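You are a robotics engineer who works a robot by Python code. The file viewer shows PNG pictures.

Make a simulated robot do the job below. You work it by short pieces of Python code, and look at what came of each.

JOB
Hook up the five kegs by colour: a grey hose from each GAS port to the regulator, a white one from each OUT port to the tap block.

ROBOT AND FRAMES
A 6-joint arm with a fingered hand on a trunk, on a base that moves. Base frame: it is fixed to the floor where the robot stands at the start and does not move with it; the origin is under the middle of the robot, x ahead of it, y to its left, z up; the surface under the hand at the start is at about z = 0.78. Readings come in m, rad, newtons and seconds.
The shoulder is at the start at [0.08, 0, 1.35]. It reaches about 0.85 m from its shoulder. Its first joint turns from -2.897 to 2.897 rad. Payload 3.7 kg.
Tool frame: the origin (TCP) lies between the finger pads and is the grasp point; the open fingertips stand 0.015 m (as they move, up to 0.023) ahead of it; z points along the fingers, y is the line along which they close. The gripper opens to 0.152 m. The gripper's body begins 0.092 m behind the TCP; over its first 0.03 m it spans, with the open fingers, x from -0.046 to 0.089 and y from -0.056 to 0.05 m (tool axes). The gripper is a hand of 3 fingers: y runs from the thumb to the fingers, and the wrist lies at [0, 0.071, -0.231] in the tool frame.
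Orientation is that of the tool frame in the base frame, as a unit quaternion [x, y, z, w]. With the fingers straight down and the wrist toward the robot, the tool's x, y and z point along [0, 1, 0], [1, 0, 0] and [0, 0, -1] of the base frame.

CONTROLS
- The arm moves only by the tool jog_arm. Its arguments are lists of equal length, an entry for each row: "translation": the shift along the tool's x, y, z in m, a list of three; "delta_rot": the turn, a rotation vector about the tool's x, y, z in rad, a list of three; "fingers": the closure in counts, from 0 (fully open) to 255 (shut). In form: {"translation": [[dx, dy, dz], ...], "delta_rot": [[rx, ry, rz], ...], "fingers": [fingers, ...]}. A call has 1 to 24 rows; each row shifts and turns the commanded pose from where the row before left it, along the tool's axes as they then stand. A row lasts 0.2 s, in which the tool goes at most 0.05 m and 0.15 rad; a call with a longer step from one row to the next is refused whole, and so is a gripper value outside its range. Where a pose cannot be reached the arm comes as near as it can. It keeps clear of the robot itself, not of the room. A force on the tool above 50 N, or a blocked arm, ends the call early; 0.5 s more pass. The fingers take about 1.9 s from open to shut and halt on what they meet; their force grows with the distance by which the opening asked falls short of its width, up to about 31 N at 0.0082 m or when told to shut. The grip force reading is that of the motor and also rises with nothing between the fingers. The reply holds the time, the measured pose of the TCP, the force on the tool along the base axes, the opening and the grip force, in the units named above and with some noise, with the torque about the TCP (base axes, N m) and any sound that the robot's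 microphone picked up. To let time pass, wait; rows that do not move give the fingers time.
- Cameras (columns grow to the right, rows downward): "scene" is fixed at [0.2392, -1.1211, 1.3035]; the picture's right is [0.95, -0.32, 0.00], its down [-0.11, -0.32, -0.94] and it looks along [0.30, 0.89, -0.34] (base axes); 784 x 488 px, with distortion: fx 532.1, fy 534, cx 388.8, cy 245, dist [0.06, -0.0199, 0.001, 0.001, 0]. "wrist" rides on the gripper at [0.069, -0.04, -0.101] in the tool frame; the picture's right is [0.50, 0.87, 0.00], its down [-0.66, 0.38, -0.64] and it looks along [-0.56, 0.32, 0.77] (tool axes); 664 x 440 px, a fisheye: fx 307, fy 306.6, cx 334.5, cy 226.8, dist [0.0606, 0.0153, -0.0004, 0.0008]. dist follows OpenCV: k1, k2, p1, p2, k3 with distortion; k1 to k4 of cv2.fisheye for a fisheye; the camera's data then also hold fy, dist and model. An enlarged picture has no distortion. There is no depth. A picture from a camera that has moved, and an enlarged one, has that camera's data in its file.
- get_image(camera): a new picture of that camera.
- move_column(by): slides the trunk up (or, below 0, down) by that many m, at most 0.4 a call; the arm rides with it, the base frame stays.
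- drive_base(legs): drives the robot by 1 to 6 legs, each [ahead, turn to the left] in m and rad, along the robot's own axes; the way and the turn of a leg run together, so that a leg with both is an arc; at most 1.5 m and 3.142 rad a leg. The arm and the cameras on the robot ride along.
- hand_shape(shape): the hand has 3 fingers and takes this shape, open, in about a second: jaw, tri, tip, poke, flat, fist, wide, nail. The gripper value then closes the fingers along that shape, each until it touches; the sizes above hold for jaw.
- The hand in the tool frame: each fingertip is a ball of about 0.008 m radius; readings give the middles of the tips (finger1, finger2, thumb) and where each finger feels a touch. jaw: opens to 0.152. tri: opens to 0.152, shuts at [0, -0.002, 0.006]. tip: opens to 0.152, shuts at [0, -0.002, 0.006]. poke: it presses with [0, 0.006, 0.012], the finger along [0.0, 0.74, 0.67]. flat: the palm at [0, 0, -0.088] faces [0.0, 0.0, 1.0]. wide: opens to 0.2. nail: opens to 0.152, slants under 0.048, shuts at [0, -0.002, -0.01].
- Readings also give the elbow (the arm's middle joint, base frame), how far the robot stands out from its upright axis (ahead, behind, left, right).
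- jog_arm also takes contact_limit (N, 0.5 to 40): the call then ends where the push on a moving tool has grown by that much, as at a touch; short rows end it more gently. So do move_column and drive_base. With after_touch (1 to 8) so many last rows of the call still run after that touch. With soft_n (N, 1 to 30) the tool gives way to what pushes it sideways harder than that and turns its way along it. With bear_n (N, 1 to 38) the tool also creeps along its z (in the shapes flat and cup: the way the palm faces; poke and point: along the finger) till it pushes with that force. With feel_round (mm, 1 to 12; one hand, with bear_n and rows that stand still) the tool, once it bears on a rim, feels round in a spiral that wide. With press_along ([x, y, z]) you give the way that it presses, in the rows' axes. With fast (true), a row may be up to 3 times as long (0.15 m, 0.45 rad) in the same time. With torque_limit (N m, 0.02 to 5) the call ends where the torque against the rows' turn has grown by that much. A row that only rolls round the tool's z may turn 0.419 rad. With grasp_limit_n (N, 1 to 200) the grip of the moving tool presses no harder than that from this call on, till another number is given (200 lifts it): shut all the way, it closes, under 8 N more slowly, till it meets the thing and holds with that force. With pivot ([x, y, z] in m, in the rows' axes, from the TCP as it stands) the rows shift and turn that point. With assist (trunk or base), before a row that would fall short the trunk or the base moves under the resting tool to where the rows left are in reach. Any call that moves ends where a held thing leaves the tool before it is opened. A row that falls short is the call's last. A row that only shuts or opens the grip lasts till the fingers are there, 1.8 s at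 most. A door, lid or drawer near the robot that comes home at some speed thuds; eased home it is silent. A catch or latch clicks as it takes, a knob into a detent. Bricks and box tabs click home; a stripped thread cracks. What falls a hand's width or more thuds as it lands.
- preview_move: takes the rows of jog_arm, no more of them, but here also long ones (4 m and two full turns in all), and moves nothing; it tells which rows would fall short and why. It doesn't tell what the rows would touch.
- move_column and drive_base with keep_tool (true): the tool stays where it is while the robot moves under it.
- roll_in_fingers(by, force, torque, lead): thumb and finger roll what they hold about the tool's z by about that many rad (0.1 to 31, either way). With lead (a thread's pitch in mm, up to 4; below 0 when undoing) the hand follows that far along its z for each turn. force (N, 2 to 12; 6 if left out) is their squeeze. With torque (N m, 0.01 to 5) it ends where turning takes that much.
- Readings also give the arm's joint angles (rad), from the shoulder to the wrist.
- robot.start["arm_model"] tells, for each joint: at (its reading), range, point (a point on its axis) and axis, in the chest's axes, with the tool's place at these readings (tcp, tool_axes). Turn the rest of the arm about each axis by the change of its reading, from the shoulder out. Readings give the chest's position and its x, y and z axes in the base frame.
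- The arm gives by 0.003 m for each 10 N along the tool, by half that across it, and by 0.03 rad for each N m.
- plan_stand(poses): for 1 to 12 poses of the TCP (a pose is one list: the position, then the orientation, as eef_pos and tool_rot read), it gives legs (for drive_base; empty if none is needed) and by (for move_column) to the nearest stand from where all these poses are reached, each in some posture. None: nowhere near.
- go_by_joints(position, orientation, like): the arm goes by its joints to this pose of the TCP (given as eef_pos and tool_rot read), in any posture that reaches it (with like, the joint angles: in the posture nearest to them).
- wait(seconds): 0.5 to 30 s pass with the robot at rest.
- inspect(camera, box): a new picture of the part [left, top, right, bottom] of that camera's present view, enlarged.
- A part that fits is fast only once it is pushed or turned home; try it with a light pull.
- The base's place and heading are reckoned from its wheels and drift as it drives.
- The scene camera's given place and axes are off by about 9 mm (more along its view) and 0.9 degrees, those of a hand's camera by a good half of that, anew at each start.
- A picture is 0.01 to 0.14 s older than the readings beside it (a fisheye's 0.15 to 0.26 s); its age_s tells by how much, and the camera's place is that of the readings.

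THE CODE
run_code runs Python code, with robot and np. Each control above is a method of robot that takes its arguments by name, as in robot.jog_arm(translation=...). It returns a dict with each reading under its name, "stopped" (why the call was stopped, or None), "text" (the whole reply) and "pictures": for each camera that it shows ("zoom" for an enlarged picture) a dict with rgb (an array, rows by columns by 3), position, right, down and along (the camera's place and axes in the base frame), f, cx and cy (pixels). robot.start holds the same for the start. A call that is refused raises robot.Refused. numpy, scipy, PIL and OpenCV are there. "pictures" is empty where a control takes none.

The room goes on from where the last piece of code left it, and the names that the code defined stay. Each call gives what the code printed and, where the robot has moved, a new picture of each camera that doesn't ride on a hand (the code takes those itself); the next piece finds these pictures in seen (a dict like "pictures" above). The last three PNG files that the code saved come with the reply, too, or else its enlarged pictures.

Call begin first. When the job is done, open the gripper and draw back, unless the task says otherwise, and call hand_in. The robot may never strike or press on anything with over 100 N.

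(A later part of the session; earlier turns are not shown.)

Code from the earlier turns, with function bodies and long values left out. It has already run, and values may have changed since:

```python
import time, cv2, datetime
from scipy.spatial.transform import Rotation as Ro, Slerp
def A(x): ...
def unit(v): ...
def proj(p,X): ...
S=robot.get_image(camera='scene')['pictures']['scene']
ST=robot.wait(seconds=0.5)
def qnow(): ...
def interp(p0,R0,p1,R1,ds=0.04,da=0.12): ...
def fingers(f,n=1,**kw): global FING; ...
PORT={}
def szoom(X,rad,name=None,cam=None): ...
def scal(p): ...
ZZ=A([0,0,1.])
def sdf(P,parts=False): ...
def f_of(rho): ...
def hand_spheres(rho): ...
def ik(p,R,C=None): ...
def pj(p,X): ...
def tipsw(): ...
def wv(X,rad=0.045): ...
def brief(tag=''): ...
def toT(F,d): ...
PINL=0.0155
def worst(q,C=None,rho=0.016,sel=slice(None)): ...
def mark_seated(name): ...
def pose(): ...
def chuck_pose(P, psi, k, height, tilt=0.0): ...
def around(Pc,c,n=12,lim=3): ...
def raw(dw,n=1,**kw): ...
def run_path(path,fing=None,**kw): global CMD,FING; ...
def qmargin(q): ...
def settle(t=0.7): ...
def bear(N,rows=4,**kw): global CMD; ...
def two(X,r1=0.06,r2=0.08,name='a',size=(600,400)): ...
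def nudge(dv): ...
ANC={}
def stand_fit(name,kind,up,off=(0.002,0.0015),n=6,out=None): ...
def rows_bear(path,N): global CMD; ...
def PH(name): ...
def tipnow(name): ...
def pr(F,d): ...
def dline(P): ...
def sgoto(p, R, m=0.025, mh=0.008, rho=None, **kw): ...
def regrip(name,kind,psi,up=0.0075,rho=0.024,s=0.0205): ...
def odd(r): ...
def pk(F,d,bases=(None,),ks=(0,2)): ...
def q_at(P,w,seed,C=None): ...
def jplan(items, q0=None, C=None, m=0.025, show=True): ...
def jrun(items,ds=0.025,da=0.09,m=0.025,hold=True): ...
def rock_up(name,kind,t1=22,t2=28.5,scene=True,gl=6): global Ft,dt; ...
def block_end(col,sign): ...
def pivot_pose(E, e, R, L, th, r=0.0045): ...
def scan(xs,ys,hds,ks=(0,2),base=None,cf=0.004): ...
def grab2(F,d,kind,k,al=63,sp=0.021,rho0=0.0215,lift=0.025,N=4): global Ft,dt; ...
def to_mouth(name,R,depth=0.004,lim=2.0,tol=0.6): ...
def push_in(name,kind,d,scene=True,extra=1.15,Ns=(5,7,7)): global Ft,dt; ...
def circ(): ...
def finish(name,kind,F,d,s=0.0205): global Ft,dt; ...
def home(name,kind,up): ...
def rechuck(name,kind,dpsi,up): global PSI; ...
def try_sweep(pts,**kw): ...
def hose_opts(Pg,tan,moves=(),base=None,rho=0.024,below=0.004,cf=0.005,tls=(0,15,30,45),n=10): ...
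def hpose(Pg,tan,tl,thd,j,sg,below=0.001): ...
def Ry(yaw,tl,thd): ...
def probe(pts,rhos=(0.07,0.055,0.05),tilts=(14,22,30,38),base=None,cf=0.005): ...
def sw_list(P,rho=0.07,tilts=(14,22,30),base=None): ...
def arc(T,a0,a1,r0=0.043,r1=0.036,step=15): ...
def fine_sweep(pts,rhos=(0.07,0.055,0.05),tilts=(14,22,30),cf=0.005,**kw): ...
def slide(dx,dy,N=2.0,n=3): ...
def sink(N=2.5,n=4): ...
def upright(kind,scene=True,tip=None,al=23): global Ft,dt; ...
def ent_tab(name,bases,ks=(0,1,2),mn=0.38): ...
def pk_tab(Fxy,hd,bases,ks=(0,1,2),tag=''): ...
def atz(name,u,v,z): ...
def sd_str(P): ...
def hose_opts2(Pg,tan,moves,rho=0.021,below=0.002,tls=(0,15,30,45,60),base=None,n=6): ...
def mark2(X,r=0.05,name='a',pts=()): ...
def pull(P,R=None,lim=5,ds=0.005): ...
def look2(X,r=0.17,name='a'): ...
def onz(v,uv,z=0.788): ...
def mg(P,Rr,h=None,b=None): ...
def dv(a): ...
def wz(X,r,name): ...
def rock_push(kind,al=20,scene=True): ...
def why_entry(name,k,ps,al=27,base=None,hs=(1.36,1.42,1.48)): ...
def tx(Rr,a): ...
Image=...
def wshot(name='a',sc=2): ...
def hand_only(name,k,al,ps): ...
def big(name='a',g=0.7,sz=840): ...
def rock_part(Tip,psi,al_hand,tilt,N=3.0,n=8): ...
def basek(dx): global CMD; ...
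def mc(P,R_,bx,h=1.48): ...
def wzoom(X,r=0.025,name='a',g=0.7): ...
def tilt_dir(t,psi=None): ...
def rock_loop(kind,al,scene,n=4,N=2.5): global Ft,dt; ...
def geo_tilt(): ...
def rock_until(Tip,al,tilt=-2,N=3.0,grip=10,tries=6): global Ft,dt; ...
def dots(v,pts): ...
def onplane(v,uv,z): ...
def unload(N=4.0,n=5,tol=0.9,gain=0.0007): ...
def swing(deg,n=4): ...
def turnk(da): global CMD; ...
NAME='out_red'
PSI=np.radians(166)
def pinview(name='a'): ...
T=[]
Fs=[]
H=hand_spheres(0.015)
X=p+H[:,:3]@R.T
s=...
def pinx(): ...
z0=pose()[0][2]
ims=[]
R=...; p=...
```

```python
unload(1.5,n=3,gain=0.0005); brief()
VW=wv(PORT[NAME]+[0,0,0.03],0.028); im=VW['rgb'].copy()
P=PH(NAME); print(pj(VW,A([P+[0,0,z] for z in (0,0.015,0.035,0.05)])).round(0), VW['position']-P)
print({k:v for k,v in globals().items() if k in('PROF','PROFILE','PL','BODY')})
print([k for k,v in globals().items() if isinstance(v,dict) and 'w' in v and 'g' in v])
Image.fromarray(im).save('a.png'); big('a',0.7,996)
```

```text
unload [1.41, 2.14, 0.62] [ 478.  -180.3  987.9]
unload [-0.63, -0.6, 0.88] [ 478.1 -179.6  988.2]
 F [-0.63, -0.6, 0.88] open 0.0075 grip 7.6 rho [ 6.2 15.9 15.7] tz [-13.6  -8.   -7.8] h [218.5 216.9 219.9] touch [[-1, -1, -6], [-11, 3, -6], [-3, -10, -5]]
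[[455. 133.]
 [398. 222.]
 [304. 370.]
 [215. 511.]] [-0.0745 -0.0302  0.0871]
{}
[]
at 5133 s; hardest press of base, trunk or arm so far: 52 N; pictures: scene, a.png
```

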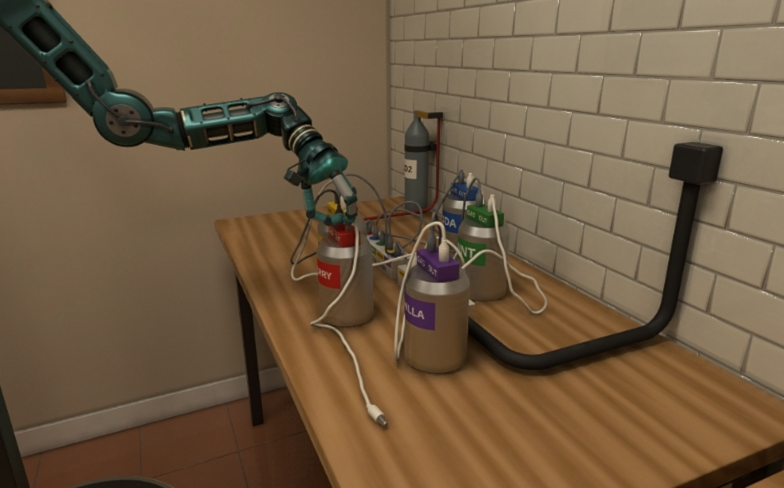

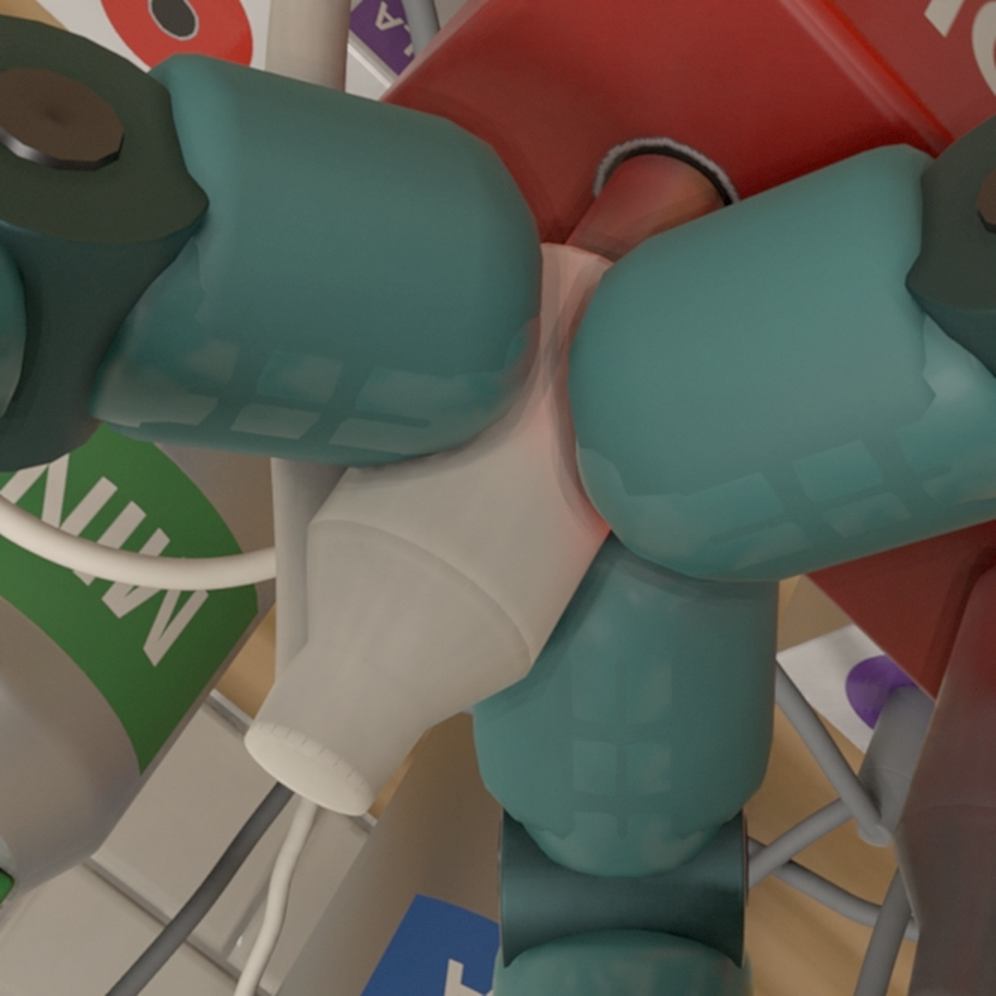

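```python
CMD=None; fingers(255,1,grasp_limit_n=10); z0=pose()[0][2]; ims=[]
for i in range(5):
    raw([0,0,0.0008]); settle(0.6); print(tipnow(NAME).round(1),ST['mean force'],ST['wrist_torque'])
    if pose()[0][2]>z0+0.0022 or ST['mean force'][2]<-3: break
brief(); pinview('a')
```

```text
[-2.   1.9  1.7] [0.25, 0.16, 1.31] [0.0, -0.03, -0.05]
[-1.6  1.7  1.7] [-1.16, 0.24, 0.4] [0.01, 0.0, 0.03]
[-2.5  1.5  1.4] [-0.38, 0.3, -1.22] [0.0, 0.03, 0.01]
[-2.1  1.   3.4] [-0.22, -0.01, 0.13] [0.02, -0.01, -0.01]
[-1.6  0.9  5.4] [0.12, -0.35, 0.09] [-0.02, 0.01, -0.02]
 F [0.12, -0.35, 0.09] open 0.0065 grip 6.6 rho [ 6.2 14.9 15.7] tz [-13.6  -8.2  -7.8] h [222.4 220.7 223.8] touch [[-1, 0, -6], [-11, 3, -7], [-3, -10, -6]]
at 5139 s; hardest press of base, trunk or arm so far: 52 N; pictures: scene, a.png
```

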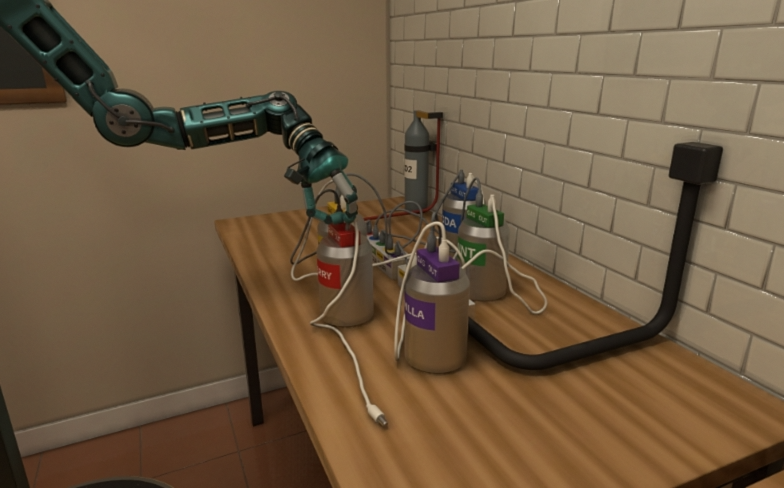

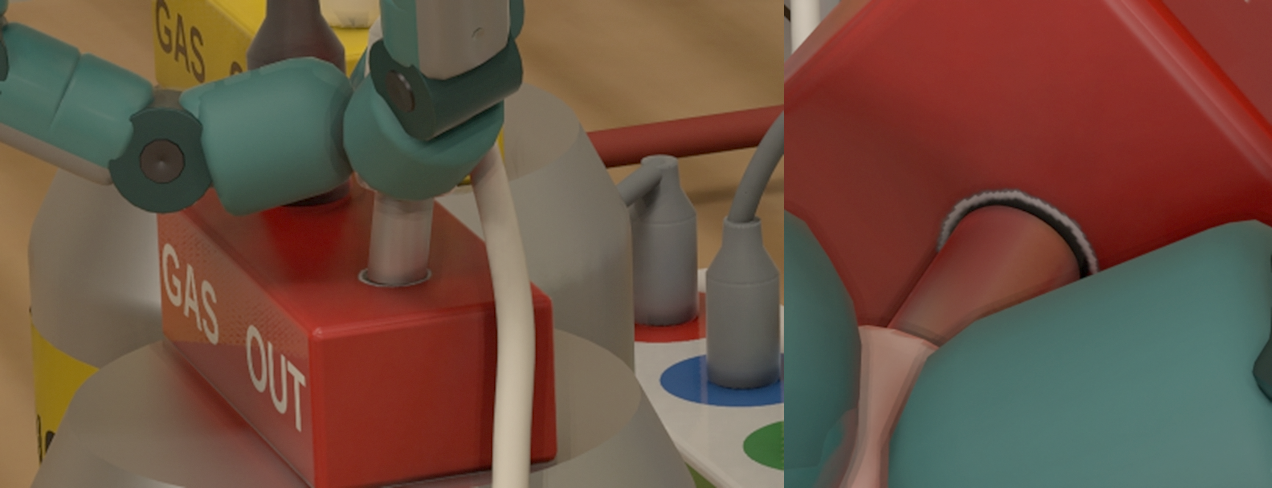

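```python
fingers(255,1,grasp_limit_n=10); x0=tipnow(NAME); ims=[]
for i in range(3):
    raw([-0.0005,0.0001,0]); settle(0.6); print(tipnow(NAME).round(1),ST['mean force']); v=wv(PORT[NAME]+[0,0,0.002],0.012)
    ims.append(np.concatenate([cv2.resize(pinx(),(640,400))[:,120:520],cv2.resize(v['rgb'],(400,400))],0))
    if tipnow(NAME)[0]<x0[0]-0.45: break
Image.fromarray(np.concatenate(ims,1)).save('a.png'); big('a',0.7,900)
```

```text
[-1.6  0.9  5.4] [0.33, -0.47, -0.02]
[-2.   1.   4.4] [-0.18, 0.17, -0.29]
[-2.   1.   4.4] [-0.24, -0.12, -0.45]
at 5142 s; hardest press of base, trunk or arm so far: 52 N; pictures: scene, a.png
```

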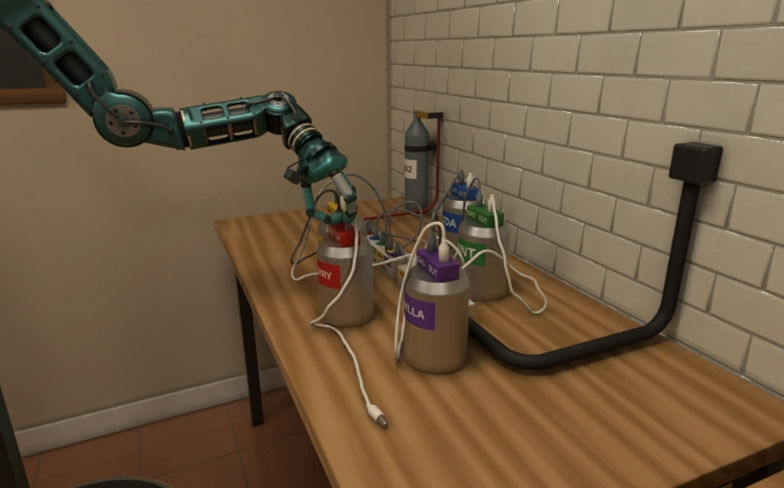

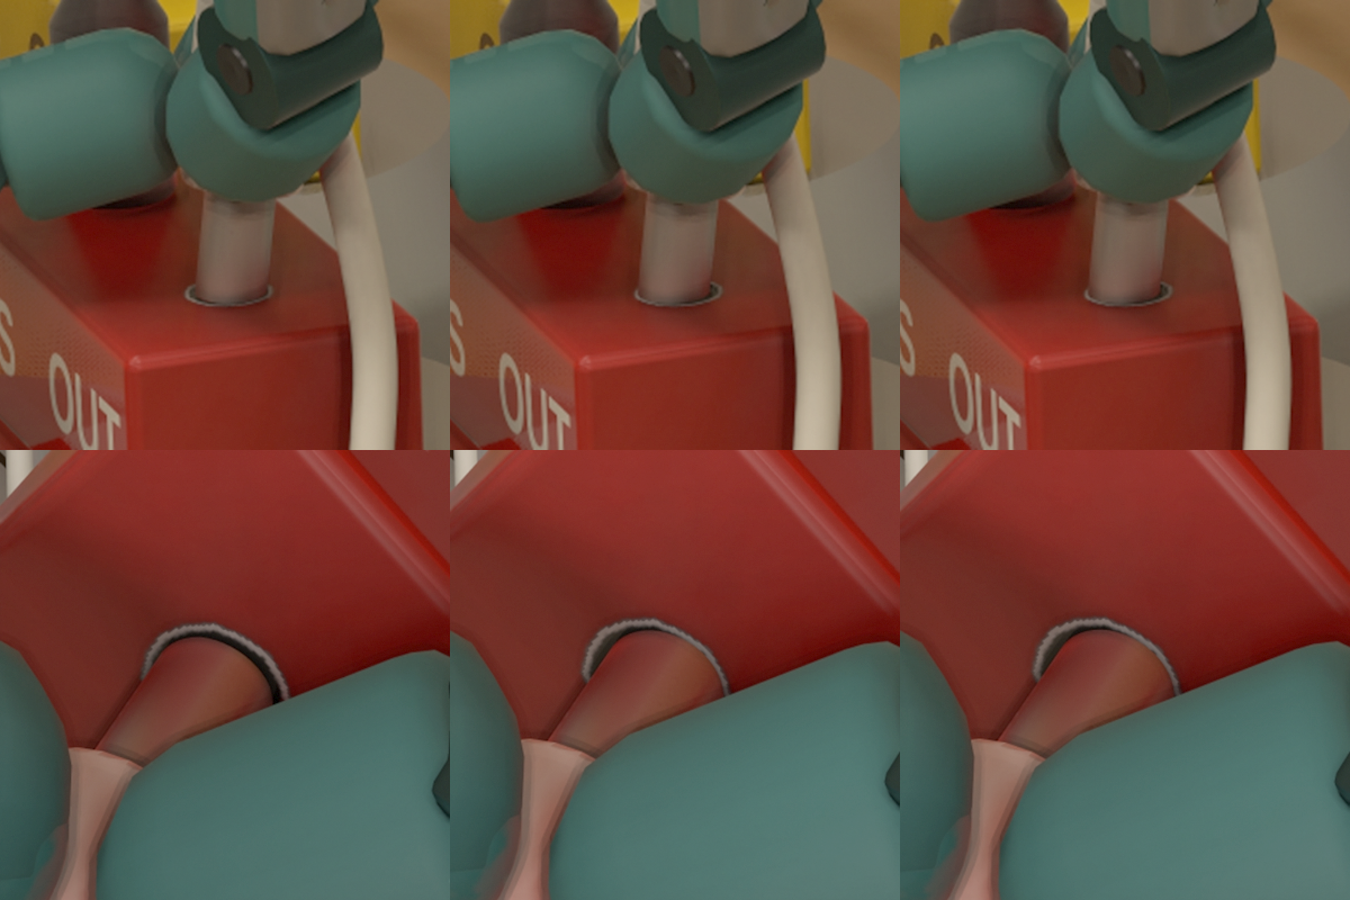

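```python
fingers(255,1,grasp_limit_n=11)
raw([0.0004,-0.0004,0]); settle(0.5)
for N in (2,3,4.5):
    bear(N,5); print(N,tipnow(NAME).round(1),ST['mean force'])
brief(); pinview('a')
```

```text
2 [-2.5  0.4  2.7] [0.84, -0.14, 1.12]
3 [-2.3  0.3  2.2] [1.57, -0.69, 2.58]
4.5 [-2.   1.8  1.8] [1.43, -0.66, 3.83]
 F [1.43, -0.66, 3.83] open 0.0069 grip 10.4 rho [ 6.  15.9 15.7] tz [-12.8  -7.8  -7.8] h [218.  217.2 220.2] touch [[0, 1, -7], [-11, 3, -5], [-3, -9, -5]]
at 5147 s; hardest press of base, trunk or arm so far: 52 N; pictures: scene, a.png
```

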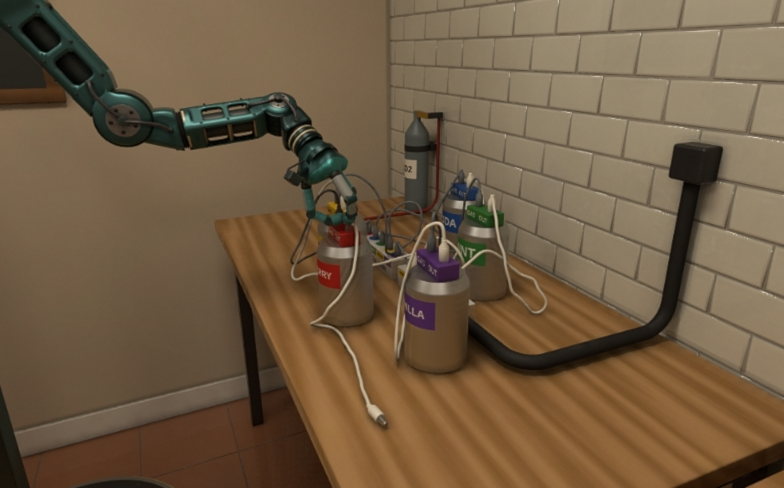

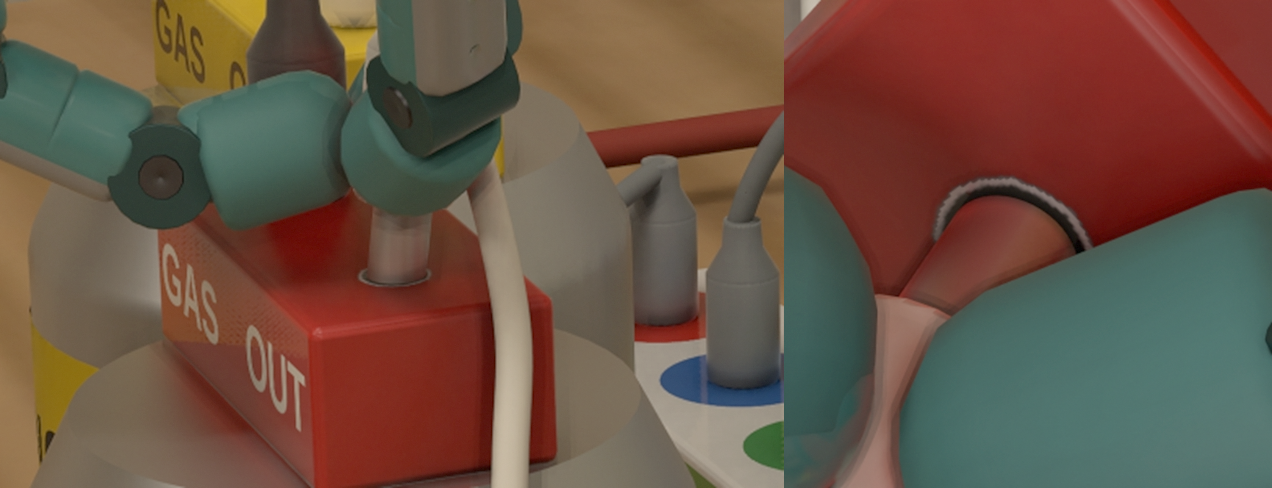

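```python
d=unit(A([-0.06,0.012,-1])); F=PH(NAME)+A([0.0008,0,0.0122]); Ft,dt=toT(F,d)
fingers(255,1,grasp_limit_n=12); p,R=pose(); Tt=Ft+PINL*dt; T=p+R@Tt; w=np.cross(d,-ZZ)*1.1; path=[]
for t in np.linspace(0,1,5)[1:]: Rt=Ro.from_rotvec(w*t).as_matrix()@R; path.append((T-Rt@Tt,Rt))
rows_bear(path,3.5); bear(3.5,3); print('turned',tipnow(NAME).round(1),ST['mean force'])
unload(4.0,n=3,tol=0.7,gain=0.0005); pinview('a')
for N in (6,8):
    bear(N,5); print(N,tipnow(NAME).round(1),ST['mean force'])
brief(); pinview('b')
```

```text
turned [-1.  -0.2 -3.3] [1.29, -0.62, 3.14]
unload [1.2, -0.51, 4.12] [ 475.9 -179.7  988.5]
unload [0.93, -0.13, 3.73] [ 478.  -180.2  987.3]
unload [-0.45, 0.15, 3.79] [ 478.4 -180.4  987.2]
6 [ 1.5 -0.9 -4.8] [-0.07, 0.04, 5.24]
8 [ 0.6 -1.5 -5.2] [-0.25, -0.16, 6.7]
 F [-0.25, -0.16, 6.7] open 0.0073 grip 11.9 rho [ 6.3 15.6 15.7] tz [-13.6  -7.8  -7.8] h [216.  215.1 218.5] touch [[-2, 0, -8], [-11, 2, -4], [-3, -10, -5]]
at 5157 s; hardest press of base, trunk or arm so far: 52 N; pictures: scene, a.png, b.png
```

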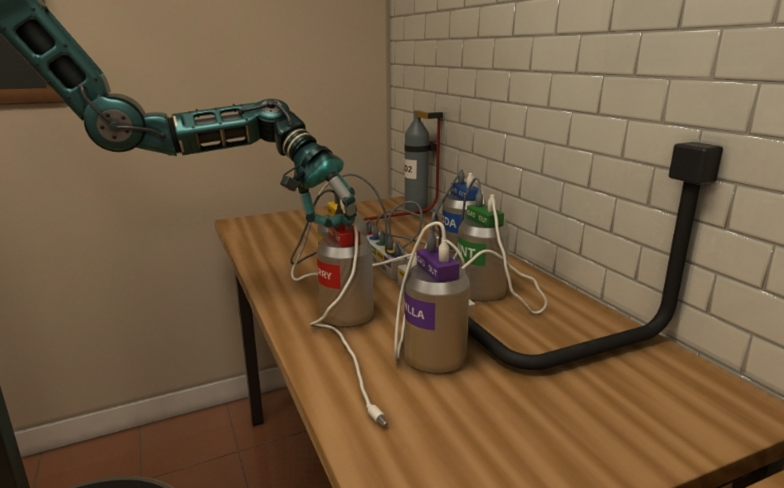

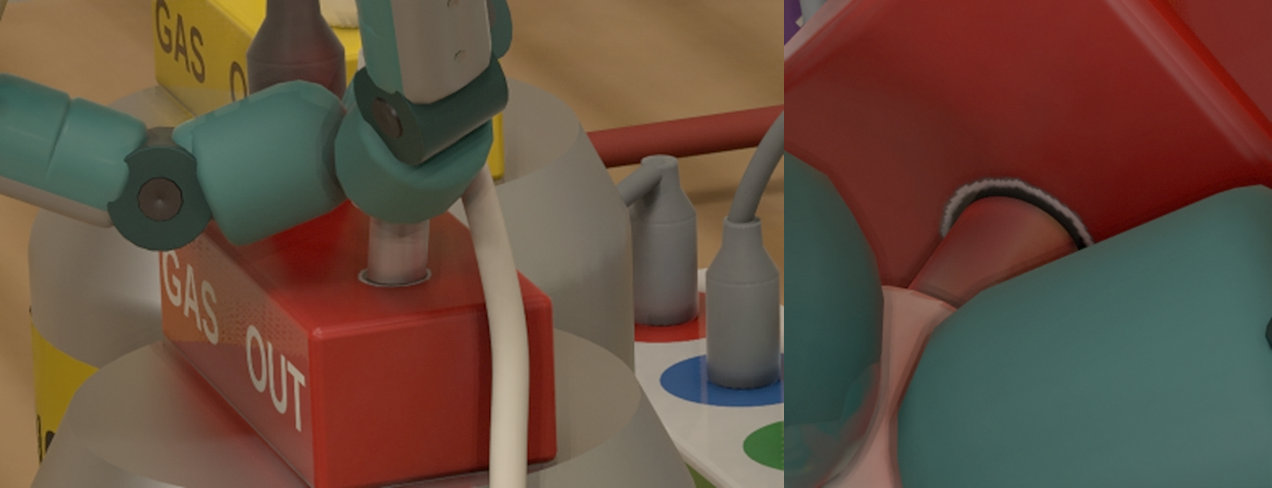

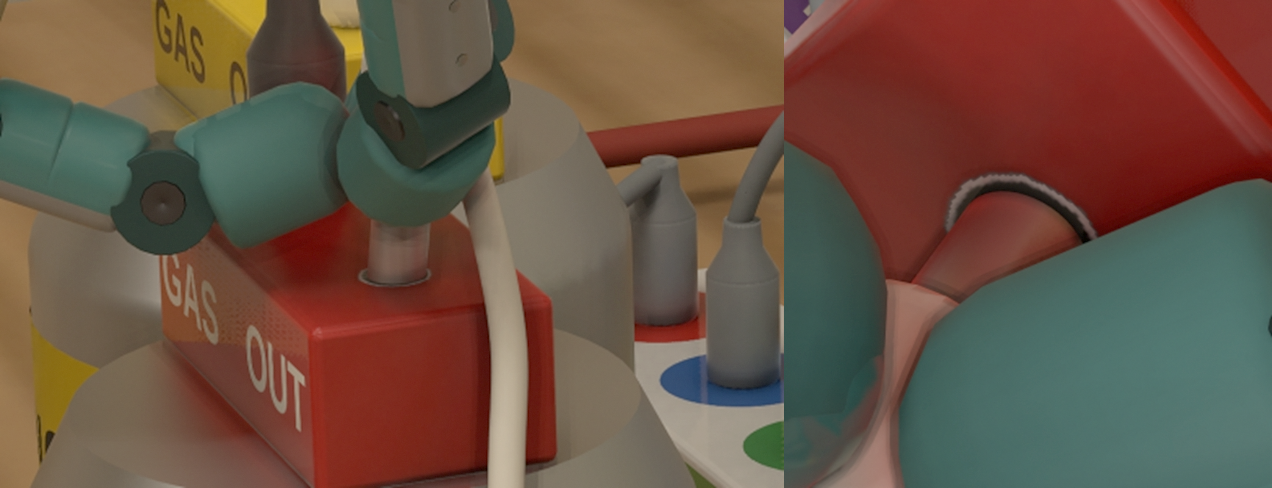

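```python
fingers(255,1,grasp_limit_n=15)
for N in (9,10,10.5):
    r=bear(N,5); e=tipnow(NAME); print(N,e.round(1),ST['mean force'],odd(r))
    if e[2]<-8.5: break
brief(); pinview('b')
```

```text
9 [ 0.7 -1.5 -5.4] [0.02, -0.58, 8.3] {}
10 [ 0.8 -1.5 -5.6] [0.26, -0.55, 9.41] {}
10.5 [ 0.9 -1.5 -5.6] [-0.26, -0.87, 10.3] {}
 F [-0.26, -0.87, 10.3] open 0.0067 grip 14.6 rho [ 5.2 15.6 15.7] tz [-15.2  -7.8  -7.8] h [217.4 214.6 218. ] touch [[-1, -1, -9], [-11, 3, -5], [-4, -10, -5]]
at 5161 s; hardest press of base, trunk or arm so far: 52 N; pictures: scene, b.png
```

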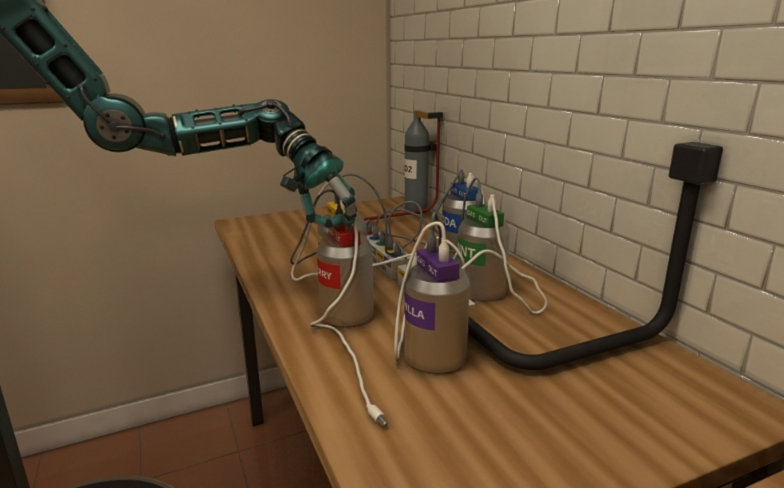

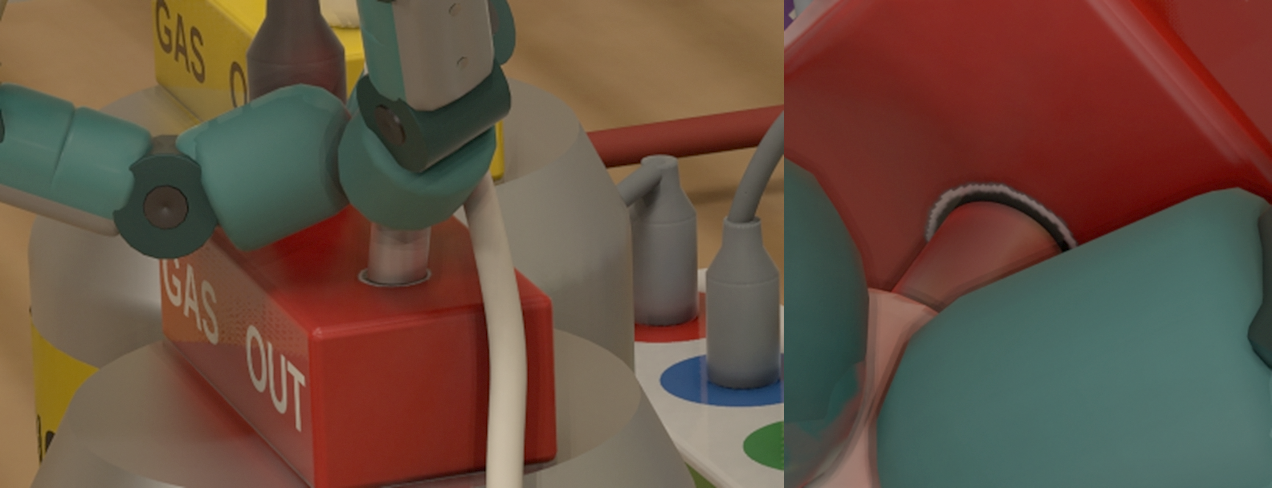

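```python
T=[];Fs=[]
for i in range(4):
    settle(0.5); T.append(ST['wrist_torque']); Fs.append(ST['mean force'])
print(np.mean(T,0),np.mean(Fs,0)); p,R=pose(); print((PH(NAME)-p)*1000, np.cross(PH(NAME)-p,np.mean(Fs,0))); brief()
VW=wv(PORT[NAME]+[0,0,0.027],0.028); im=VW['rgb'].copy()
P=PH(NAME); print((1.5*pj(VW,A([P+[0,0,z] for z in (0,0.011,0.035,0.046,0.05)]))).round(0), VW['position']-P)
Image.fromarray(im).save('a.png'); big('a',0.7,996)
Image.fromarray(pinx()).save('b.png'); big('b',0.7,600)
```

```text
[ 0.015  -0.0525  0.015 ] [-0.19   -0.9625 10.275 ]
[ -0.5515  -1.7061 -10.3366] [-0.0275  0.0076  0.0002]
 F [-0.22, -0.96, 9.51] open 0.0067 grip 14.9 rho [ 5.2 15.6 15.7] tz [-15.2  -7.8  -7.8] h [217.4 214.6 218. ] touch [[-1, 0, -8], [-10, 3, -5], [-3, -10, -4]]
[[686. 224.]
 [614. 325.]
 [424. 595.]
 [315. 748.]
 [271. 809.]] [-0.0787 -0.0296  0.0802]
at 5163 s; hardest press of base, trunk or arm so far: 52 N; pictures: scene, a.png, b.png
```

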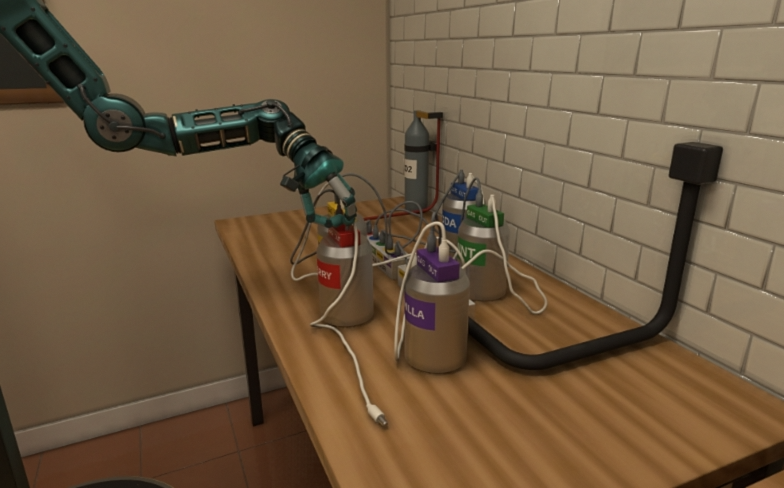

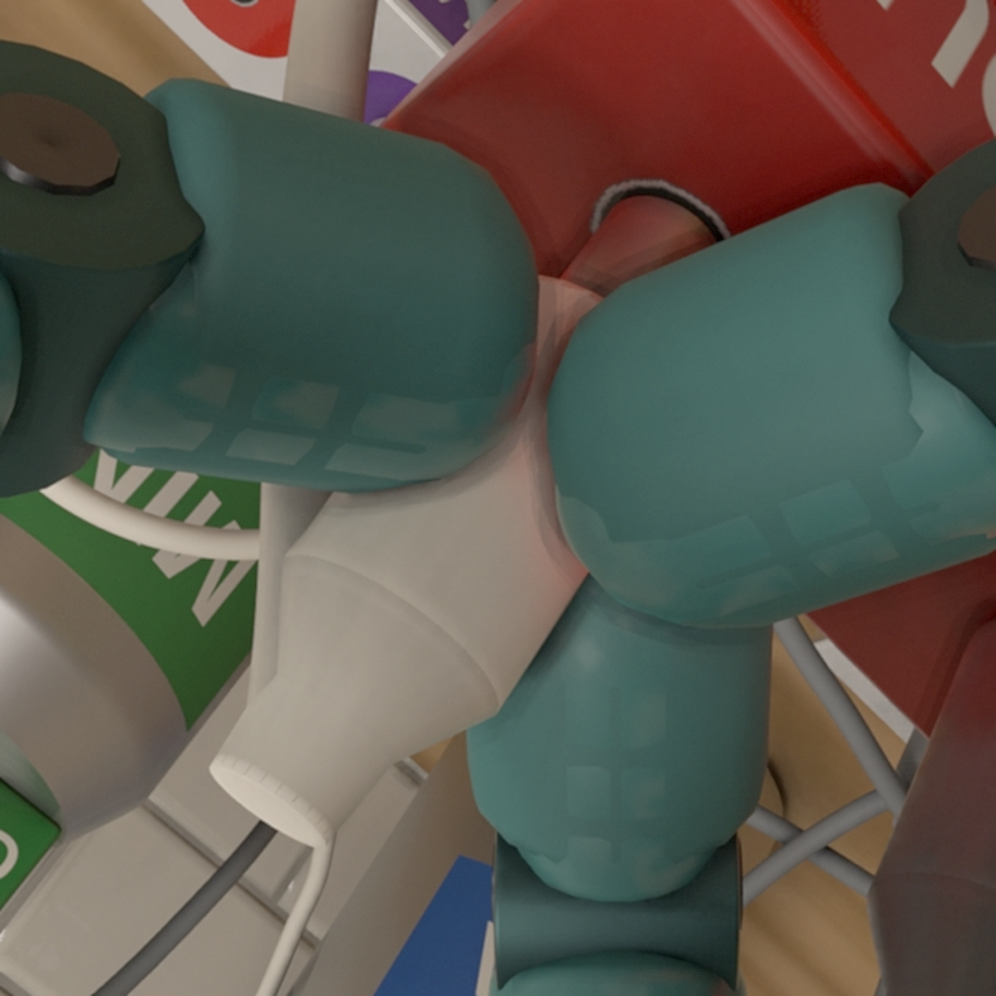

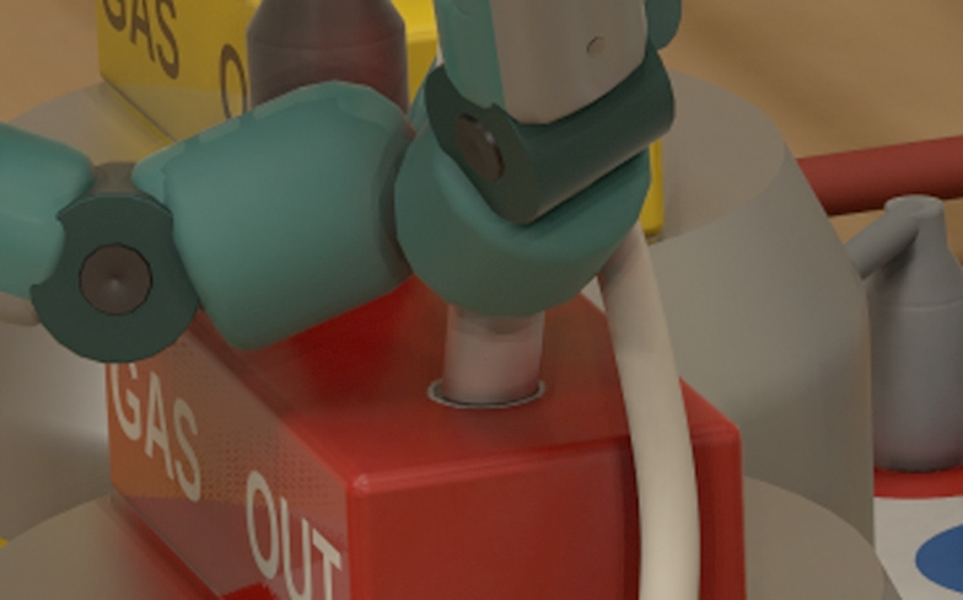

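```python
fingers(255,1,grasp_limit_n=10); bear(6,4); ims=[]
for i in range(4):
    p,R=pose(); rows_bear([(p+A([-0.9,-0.25,0])/1000*t,R) for t in (0.5,1,1)],6.5); bear(6.5,4)
    e=tipnow(NAME); print(e.round(1),ST['mean force'])
    ims.append(cv2.resize(pinx(),(640,400))[:,120:520])
    if e[2]<-8 or np.linalg.norm(ST['mean force'][:2])>4.2: break
brief(); Image.fromarray(np.concatenate(ims,1)).save('a.png'); big('a',0.7,440)
```

```text
[ 0.2 -1.5 -5.6] [0.72, 0.58, 6.71]
[ 0.5  0.2 -7.2] [1.35, 0.21, 6.01]
[ 0.1  0.3 -7.3] [2.29, 0.37, 5.97]
[-2.  -0.4 -8.9] [2.8, 0.1, 4.71]
 F [2.8, 0.1, 4.71] open 0.0066 grip 9.3 rho [ 5.5 16.3 15.7] tz [-14.2  -7.9  -7.8] h [213.1 212.1 214.8] touch [[-1, -1, -8], [-10, 3, -4], [-3, -10, -5]]
at 5172 s; hardest press of base, trunk or arm so far: 52 N; pictures: scene, a.png
```

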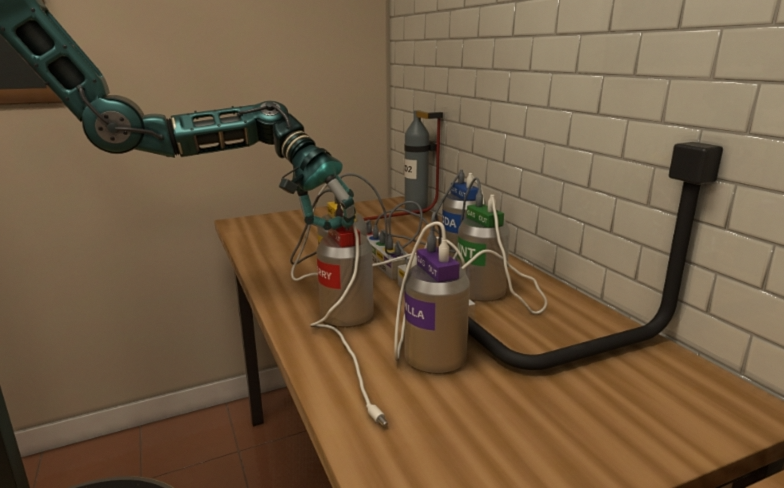

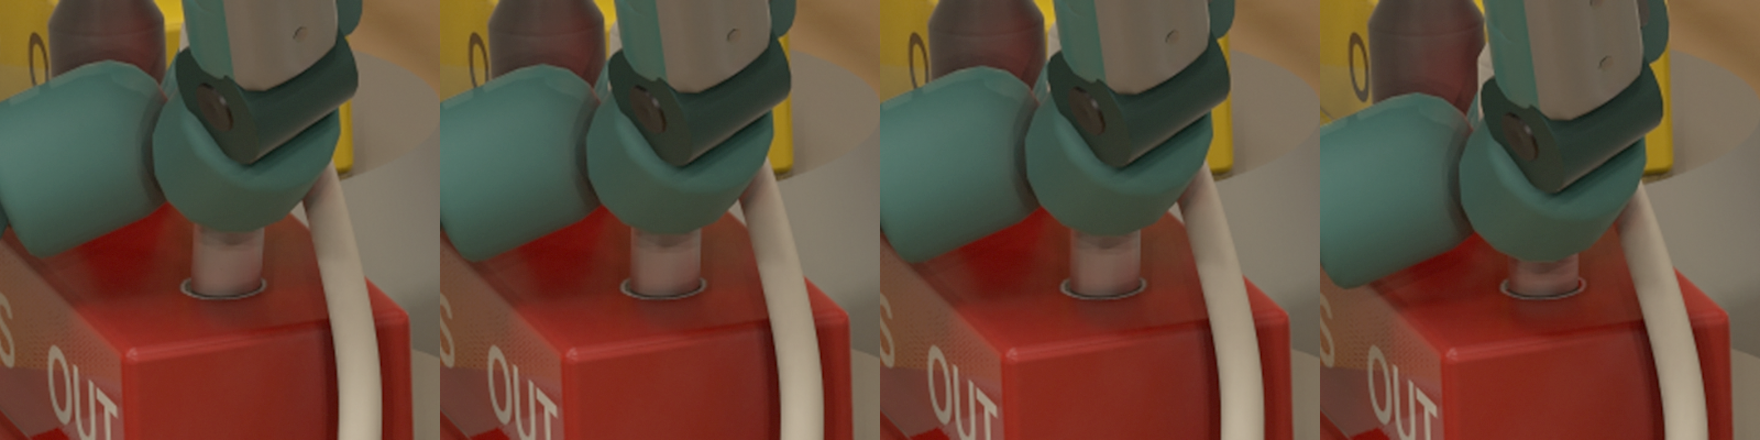

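```python
bear(5,4); print(tipnow(NAME).round(1),ST['mean force']); brief()
unload(3.0,n=2,tol=1.0,gain=0.0005); print(tipnow(NAME).round(1))
regrip(NAME,'w',PSI,0.007)
F,d=stand_fit(NAME,'w',0.007,ANC[NAME,'w'][:2],out='b')
```

```text
[-2.  -0.4 -8.9] [2.4, 0.05, 5.34]
 F [2.4, 0.05, 5.34] open 0.0066 grip 9.6 rho [ 5.5 16.3 15.7] tz [-14.2  -7.9  -7.8] h [213.1 212.1 214.8] touch [[-1, 0, -7], [-11, 3, -4], [-3, -10, -5]]
unload [1.26, 0.85, 2.98] [ 474.8 -180.1  983. ]
unload [-0.78, 0.72, 2.88] [ 475.  -180.2  983. ]
[-1.9 -0.6 -8.8]
open F [-0.12, -0.24, -0.02] open 0.0311 grip 0.2 rho [24.1 24.  25.3] tz [ -9.9 -10.8  -9.8] h [204.3 218.1 222.8] touch []
chuck pose (8, 52, 0.0196) 0.49
upright F [-0.31, -0.27, 0.07] open 0.0311 grip 0.1 rho [24.1 24.  25.3] tz [ -9.9 -10.8  -9.8] h [223.6 224.2 223.5] touch []
  fit 106 tip [ 479.3 -182.5  966.8] [-0.0375  0.0039 -0.9993] [(106, 112, 145)] []
  fit 105 tip [ 479.4 -182.5  966.8] [-0.0356  0.0053 -0.9994] [(105, 110, 143)] []
standing [ 3.5 -0.3  7. ] [-0.038  0.004 -0.999]
at 5184 s; hardest press of base, trunk or arm so far: 52 N; pictures: scene, a.png, b.png
```

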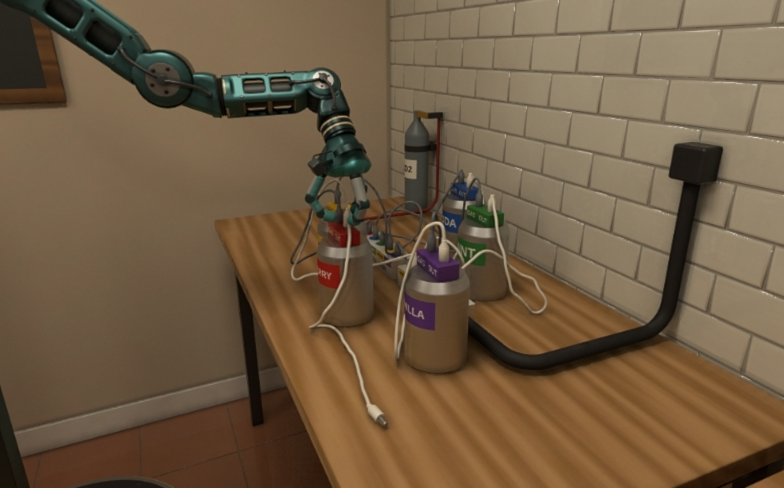

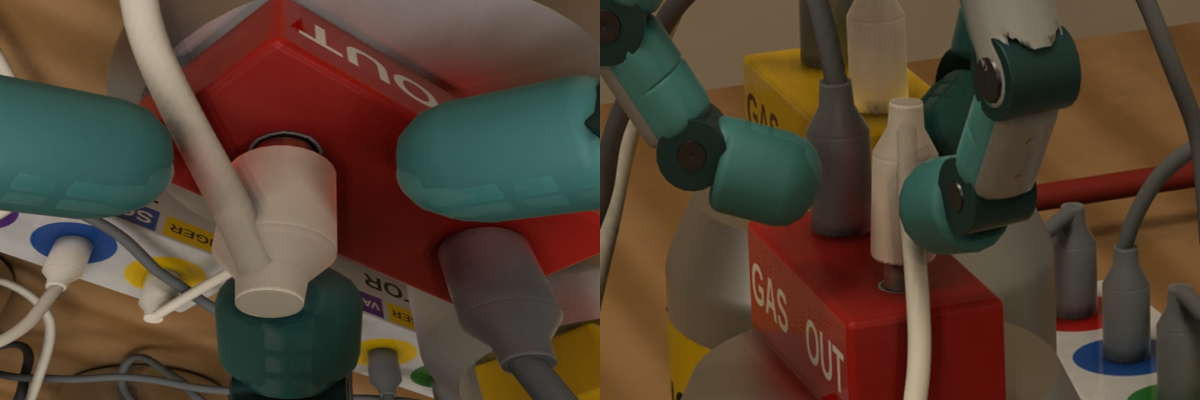

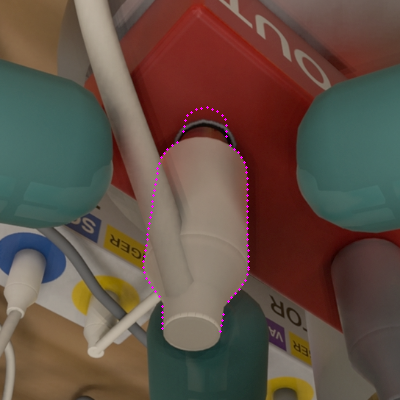

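```python
PSI=np.radians(180); Pa=PH(NAME)+[0.0015,0,0]; c=chuck_pose(Pa,PSI,0,0.0275); print(worst(ik(*c),None,0.024),qmargin(ik(*c)))
r=around(Pa+[0,0,0.0275],c,6,3); settle(0.6); brief('turned')
two(PORT[NAME]+[0,0,0.02],0.04,0.045)
F,d=stand_fit(NAME,'w',0.007,ANC[NAME,'w'][:2]+[0.0015,0],out='b')
```

```text
(9, 52, 0.0123) 0.5937990419507573
turned F [-0.32, 0.17, 0.08] open 0.0311 grip 0.1 rho [24.1 24.  25.3] tz [ -9.9 -10.8  -9.8] h [223.4 224.2 223.1] touch []
  fit 111 tip [ 479.7 -181.7  966.8] [-0.0443  0.0008 -0.999 ] [(111, 117, 143)] []
  fit 111 tip [ 481.1 -179.5  966.8] [-0.0093  0.0562 -0.9984] [(111, 121, 136)] []
standing [4.1 0.6 7. ] [-0.044  0.001 -0.999]
at 5186 s; hardest press of base, trunk or arm so far: 52 N; pictures: scene, a.png, b.png
```

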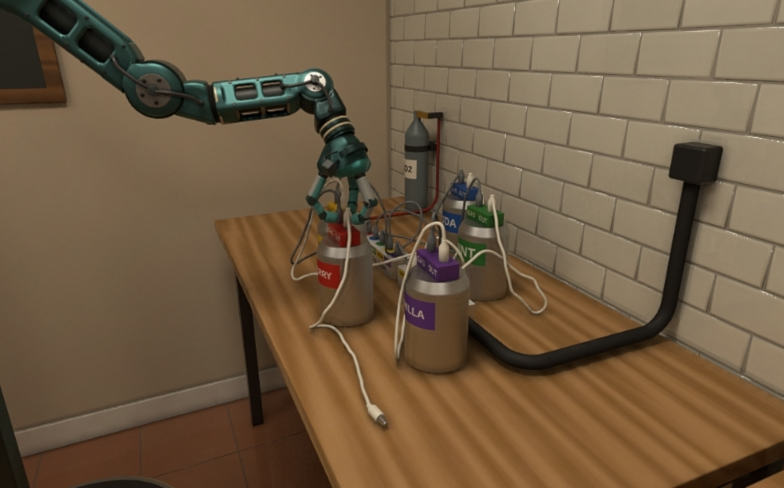

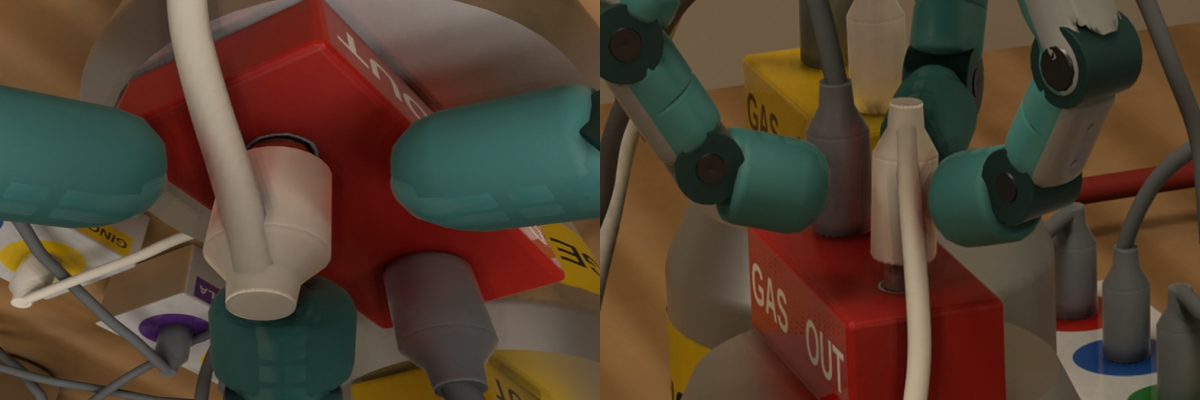

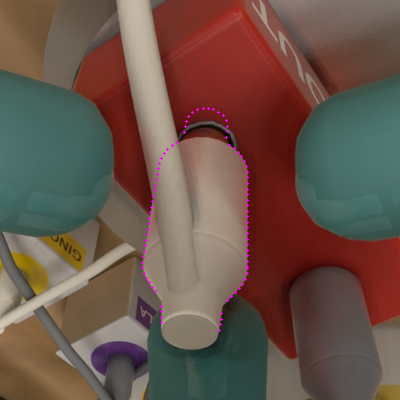

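```python
sn=finish(NAME,'w',F,d)
two(PORT[NAME]+[0,0,0.02],0.04,0.045)
```

```text
chuck F [-0.17, 0.08, 0.31] open 0.0106 grip 3.8 rho [12.8 14.  13.8] tz [-10.6 -10.  -10.4] h [222.6 222.  222.3] touch [[6, 2, -11], [-8, 3, -9], [0, -9, -10]]
chuck F [0.08, 0.47, 0.21] open 0.0106 grip 9.8 rho [12.4 14.  12.1] tz [-10.2 -10.   -9.9] h [221.3 221.1 220.9] touch [[6, 3, -8], [-7, 3, -8], [1, -8, -10]]
centre off [-0.9  0.7] [0.08 0.47]
6N tip xy [5.2 2. ] depth 9.5 tilt 0.2 F [-2.11, 1.0, 4.14] grip 31.2 0.0103 []
12N tip xy [5.6 1.6] depth 10.7 tilt 0.6 F [-1.58, 2.06, 9.47] grip 30.8 0.0111 []
21N tip xy [6.2 1. ] depth 16.3 tilt 0.9 F [-2.46, 2.18, 17.08] grip 30.6 0.0117 ['heard: snap']
    {'heard': 'snap'} None
pressed F [-2.46, 2.18, 17.08] open 0.0117 grip 30.6 rho [13.3 14.5 13.6] tz [-10.1 -10.4 -10.9] h [213.2 213.8 214.3] touch [[6, 3, -5], [-8, 3, -4], [-1, -6, -7]]
eased tip xy [6.  0.3] depth 15.8 tilt 0.2 F [-0.88, 2.03, 6.49] grip 30.8 0.0109 []
SNAP
at 5197 s; hardest press of base, trunk or arm so far: 52 N; pictures: scene, a.png
```

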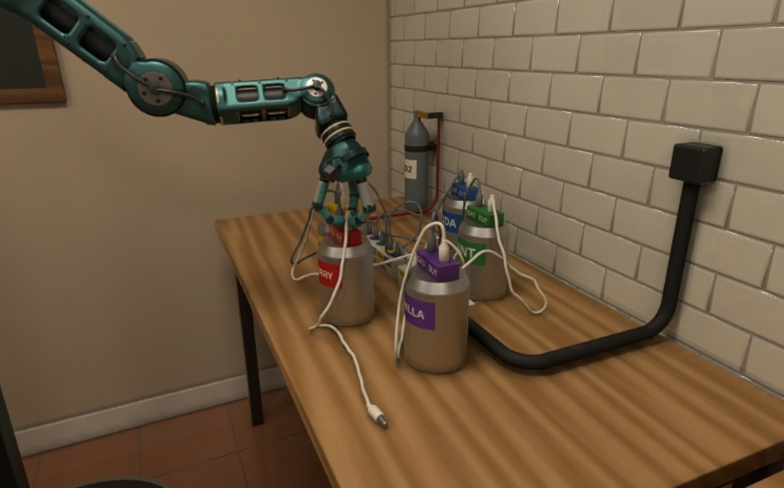

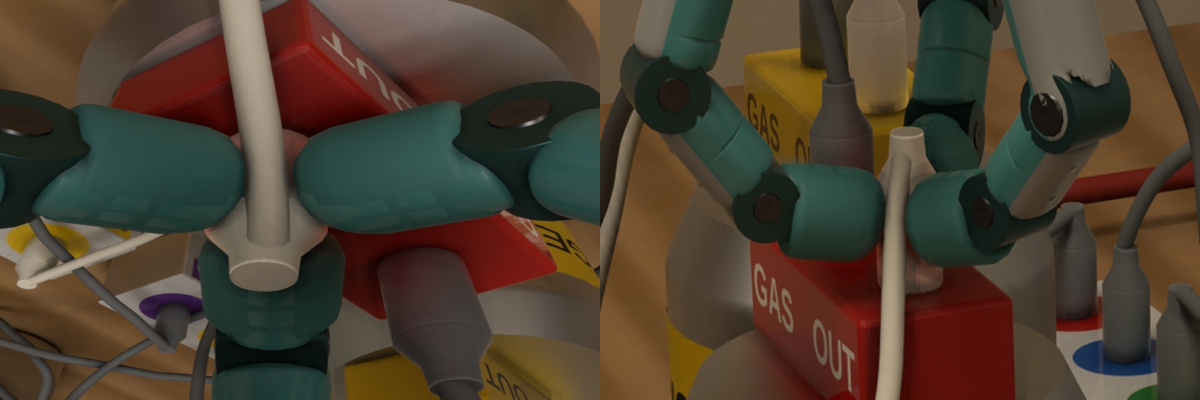

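```python
nudge([0,0,0.0015]); fingers(f_of(0.026),2,grasp_limit_n=5); settle(0.5); brief('open')
PORT['out_red']=PORT['out_red']+[0.003,0,0]; PORT['gas_red']=PORT['gas_red']+[0.001,0,0]
p,R=pose(); run_path(interp(p,R,p+[0,0,0.07],R,0.005),contact_limit=3); settle(0.5); brief('up')
mark_seated(NAME)
look2((0.46,-0.3,0.92),0.2,'a')
s=scal(szoom(PORT[NAME]+[0,0.02,0.02],0.04)); Image.fromarray(s['rgb']).save('b.png')
```

```text
open F [0.43, 0.2, -0.57] open 0.0369 grip 0.1 rho [26.3 26.3 25.8] tz [-10.2 -10.5  -9.9] h [214.6 214.8 214.1] touch []
up F [0.18, -0.1, -0.11] open 0.0369 grip 0.0 rho [26.3 26.3 25.8] tz [-10.2 -10.5  -9.9] h [283.3 283.5 282.8] touch []
at 5203 s; hardest press of base, trunk or arm so far: 52 N; pictures: scene, a.png, b.png
```

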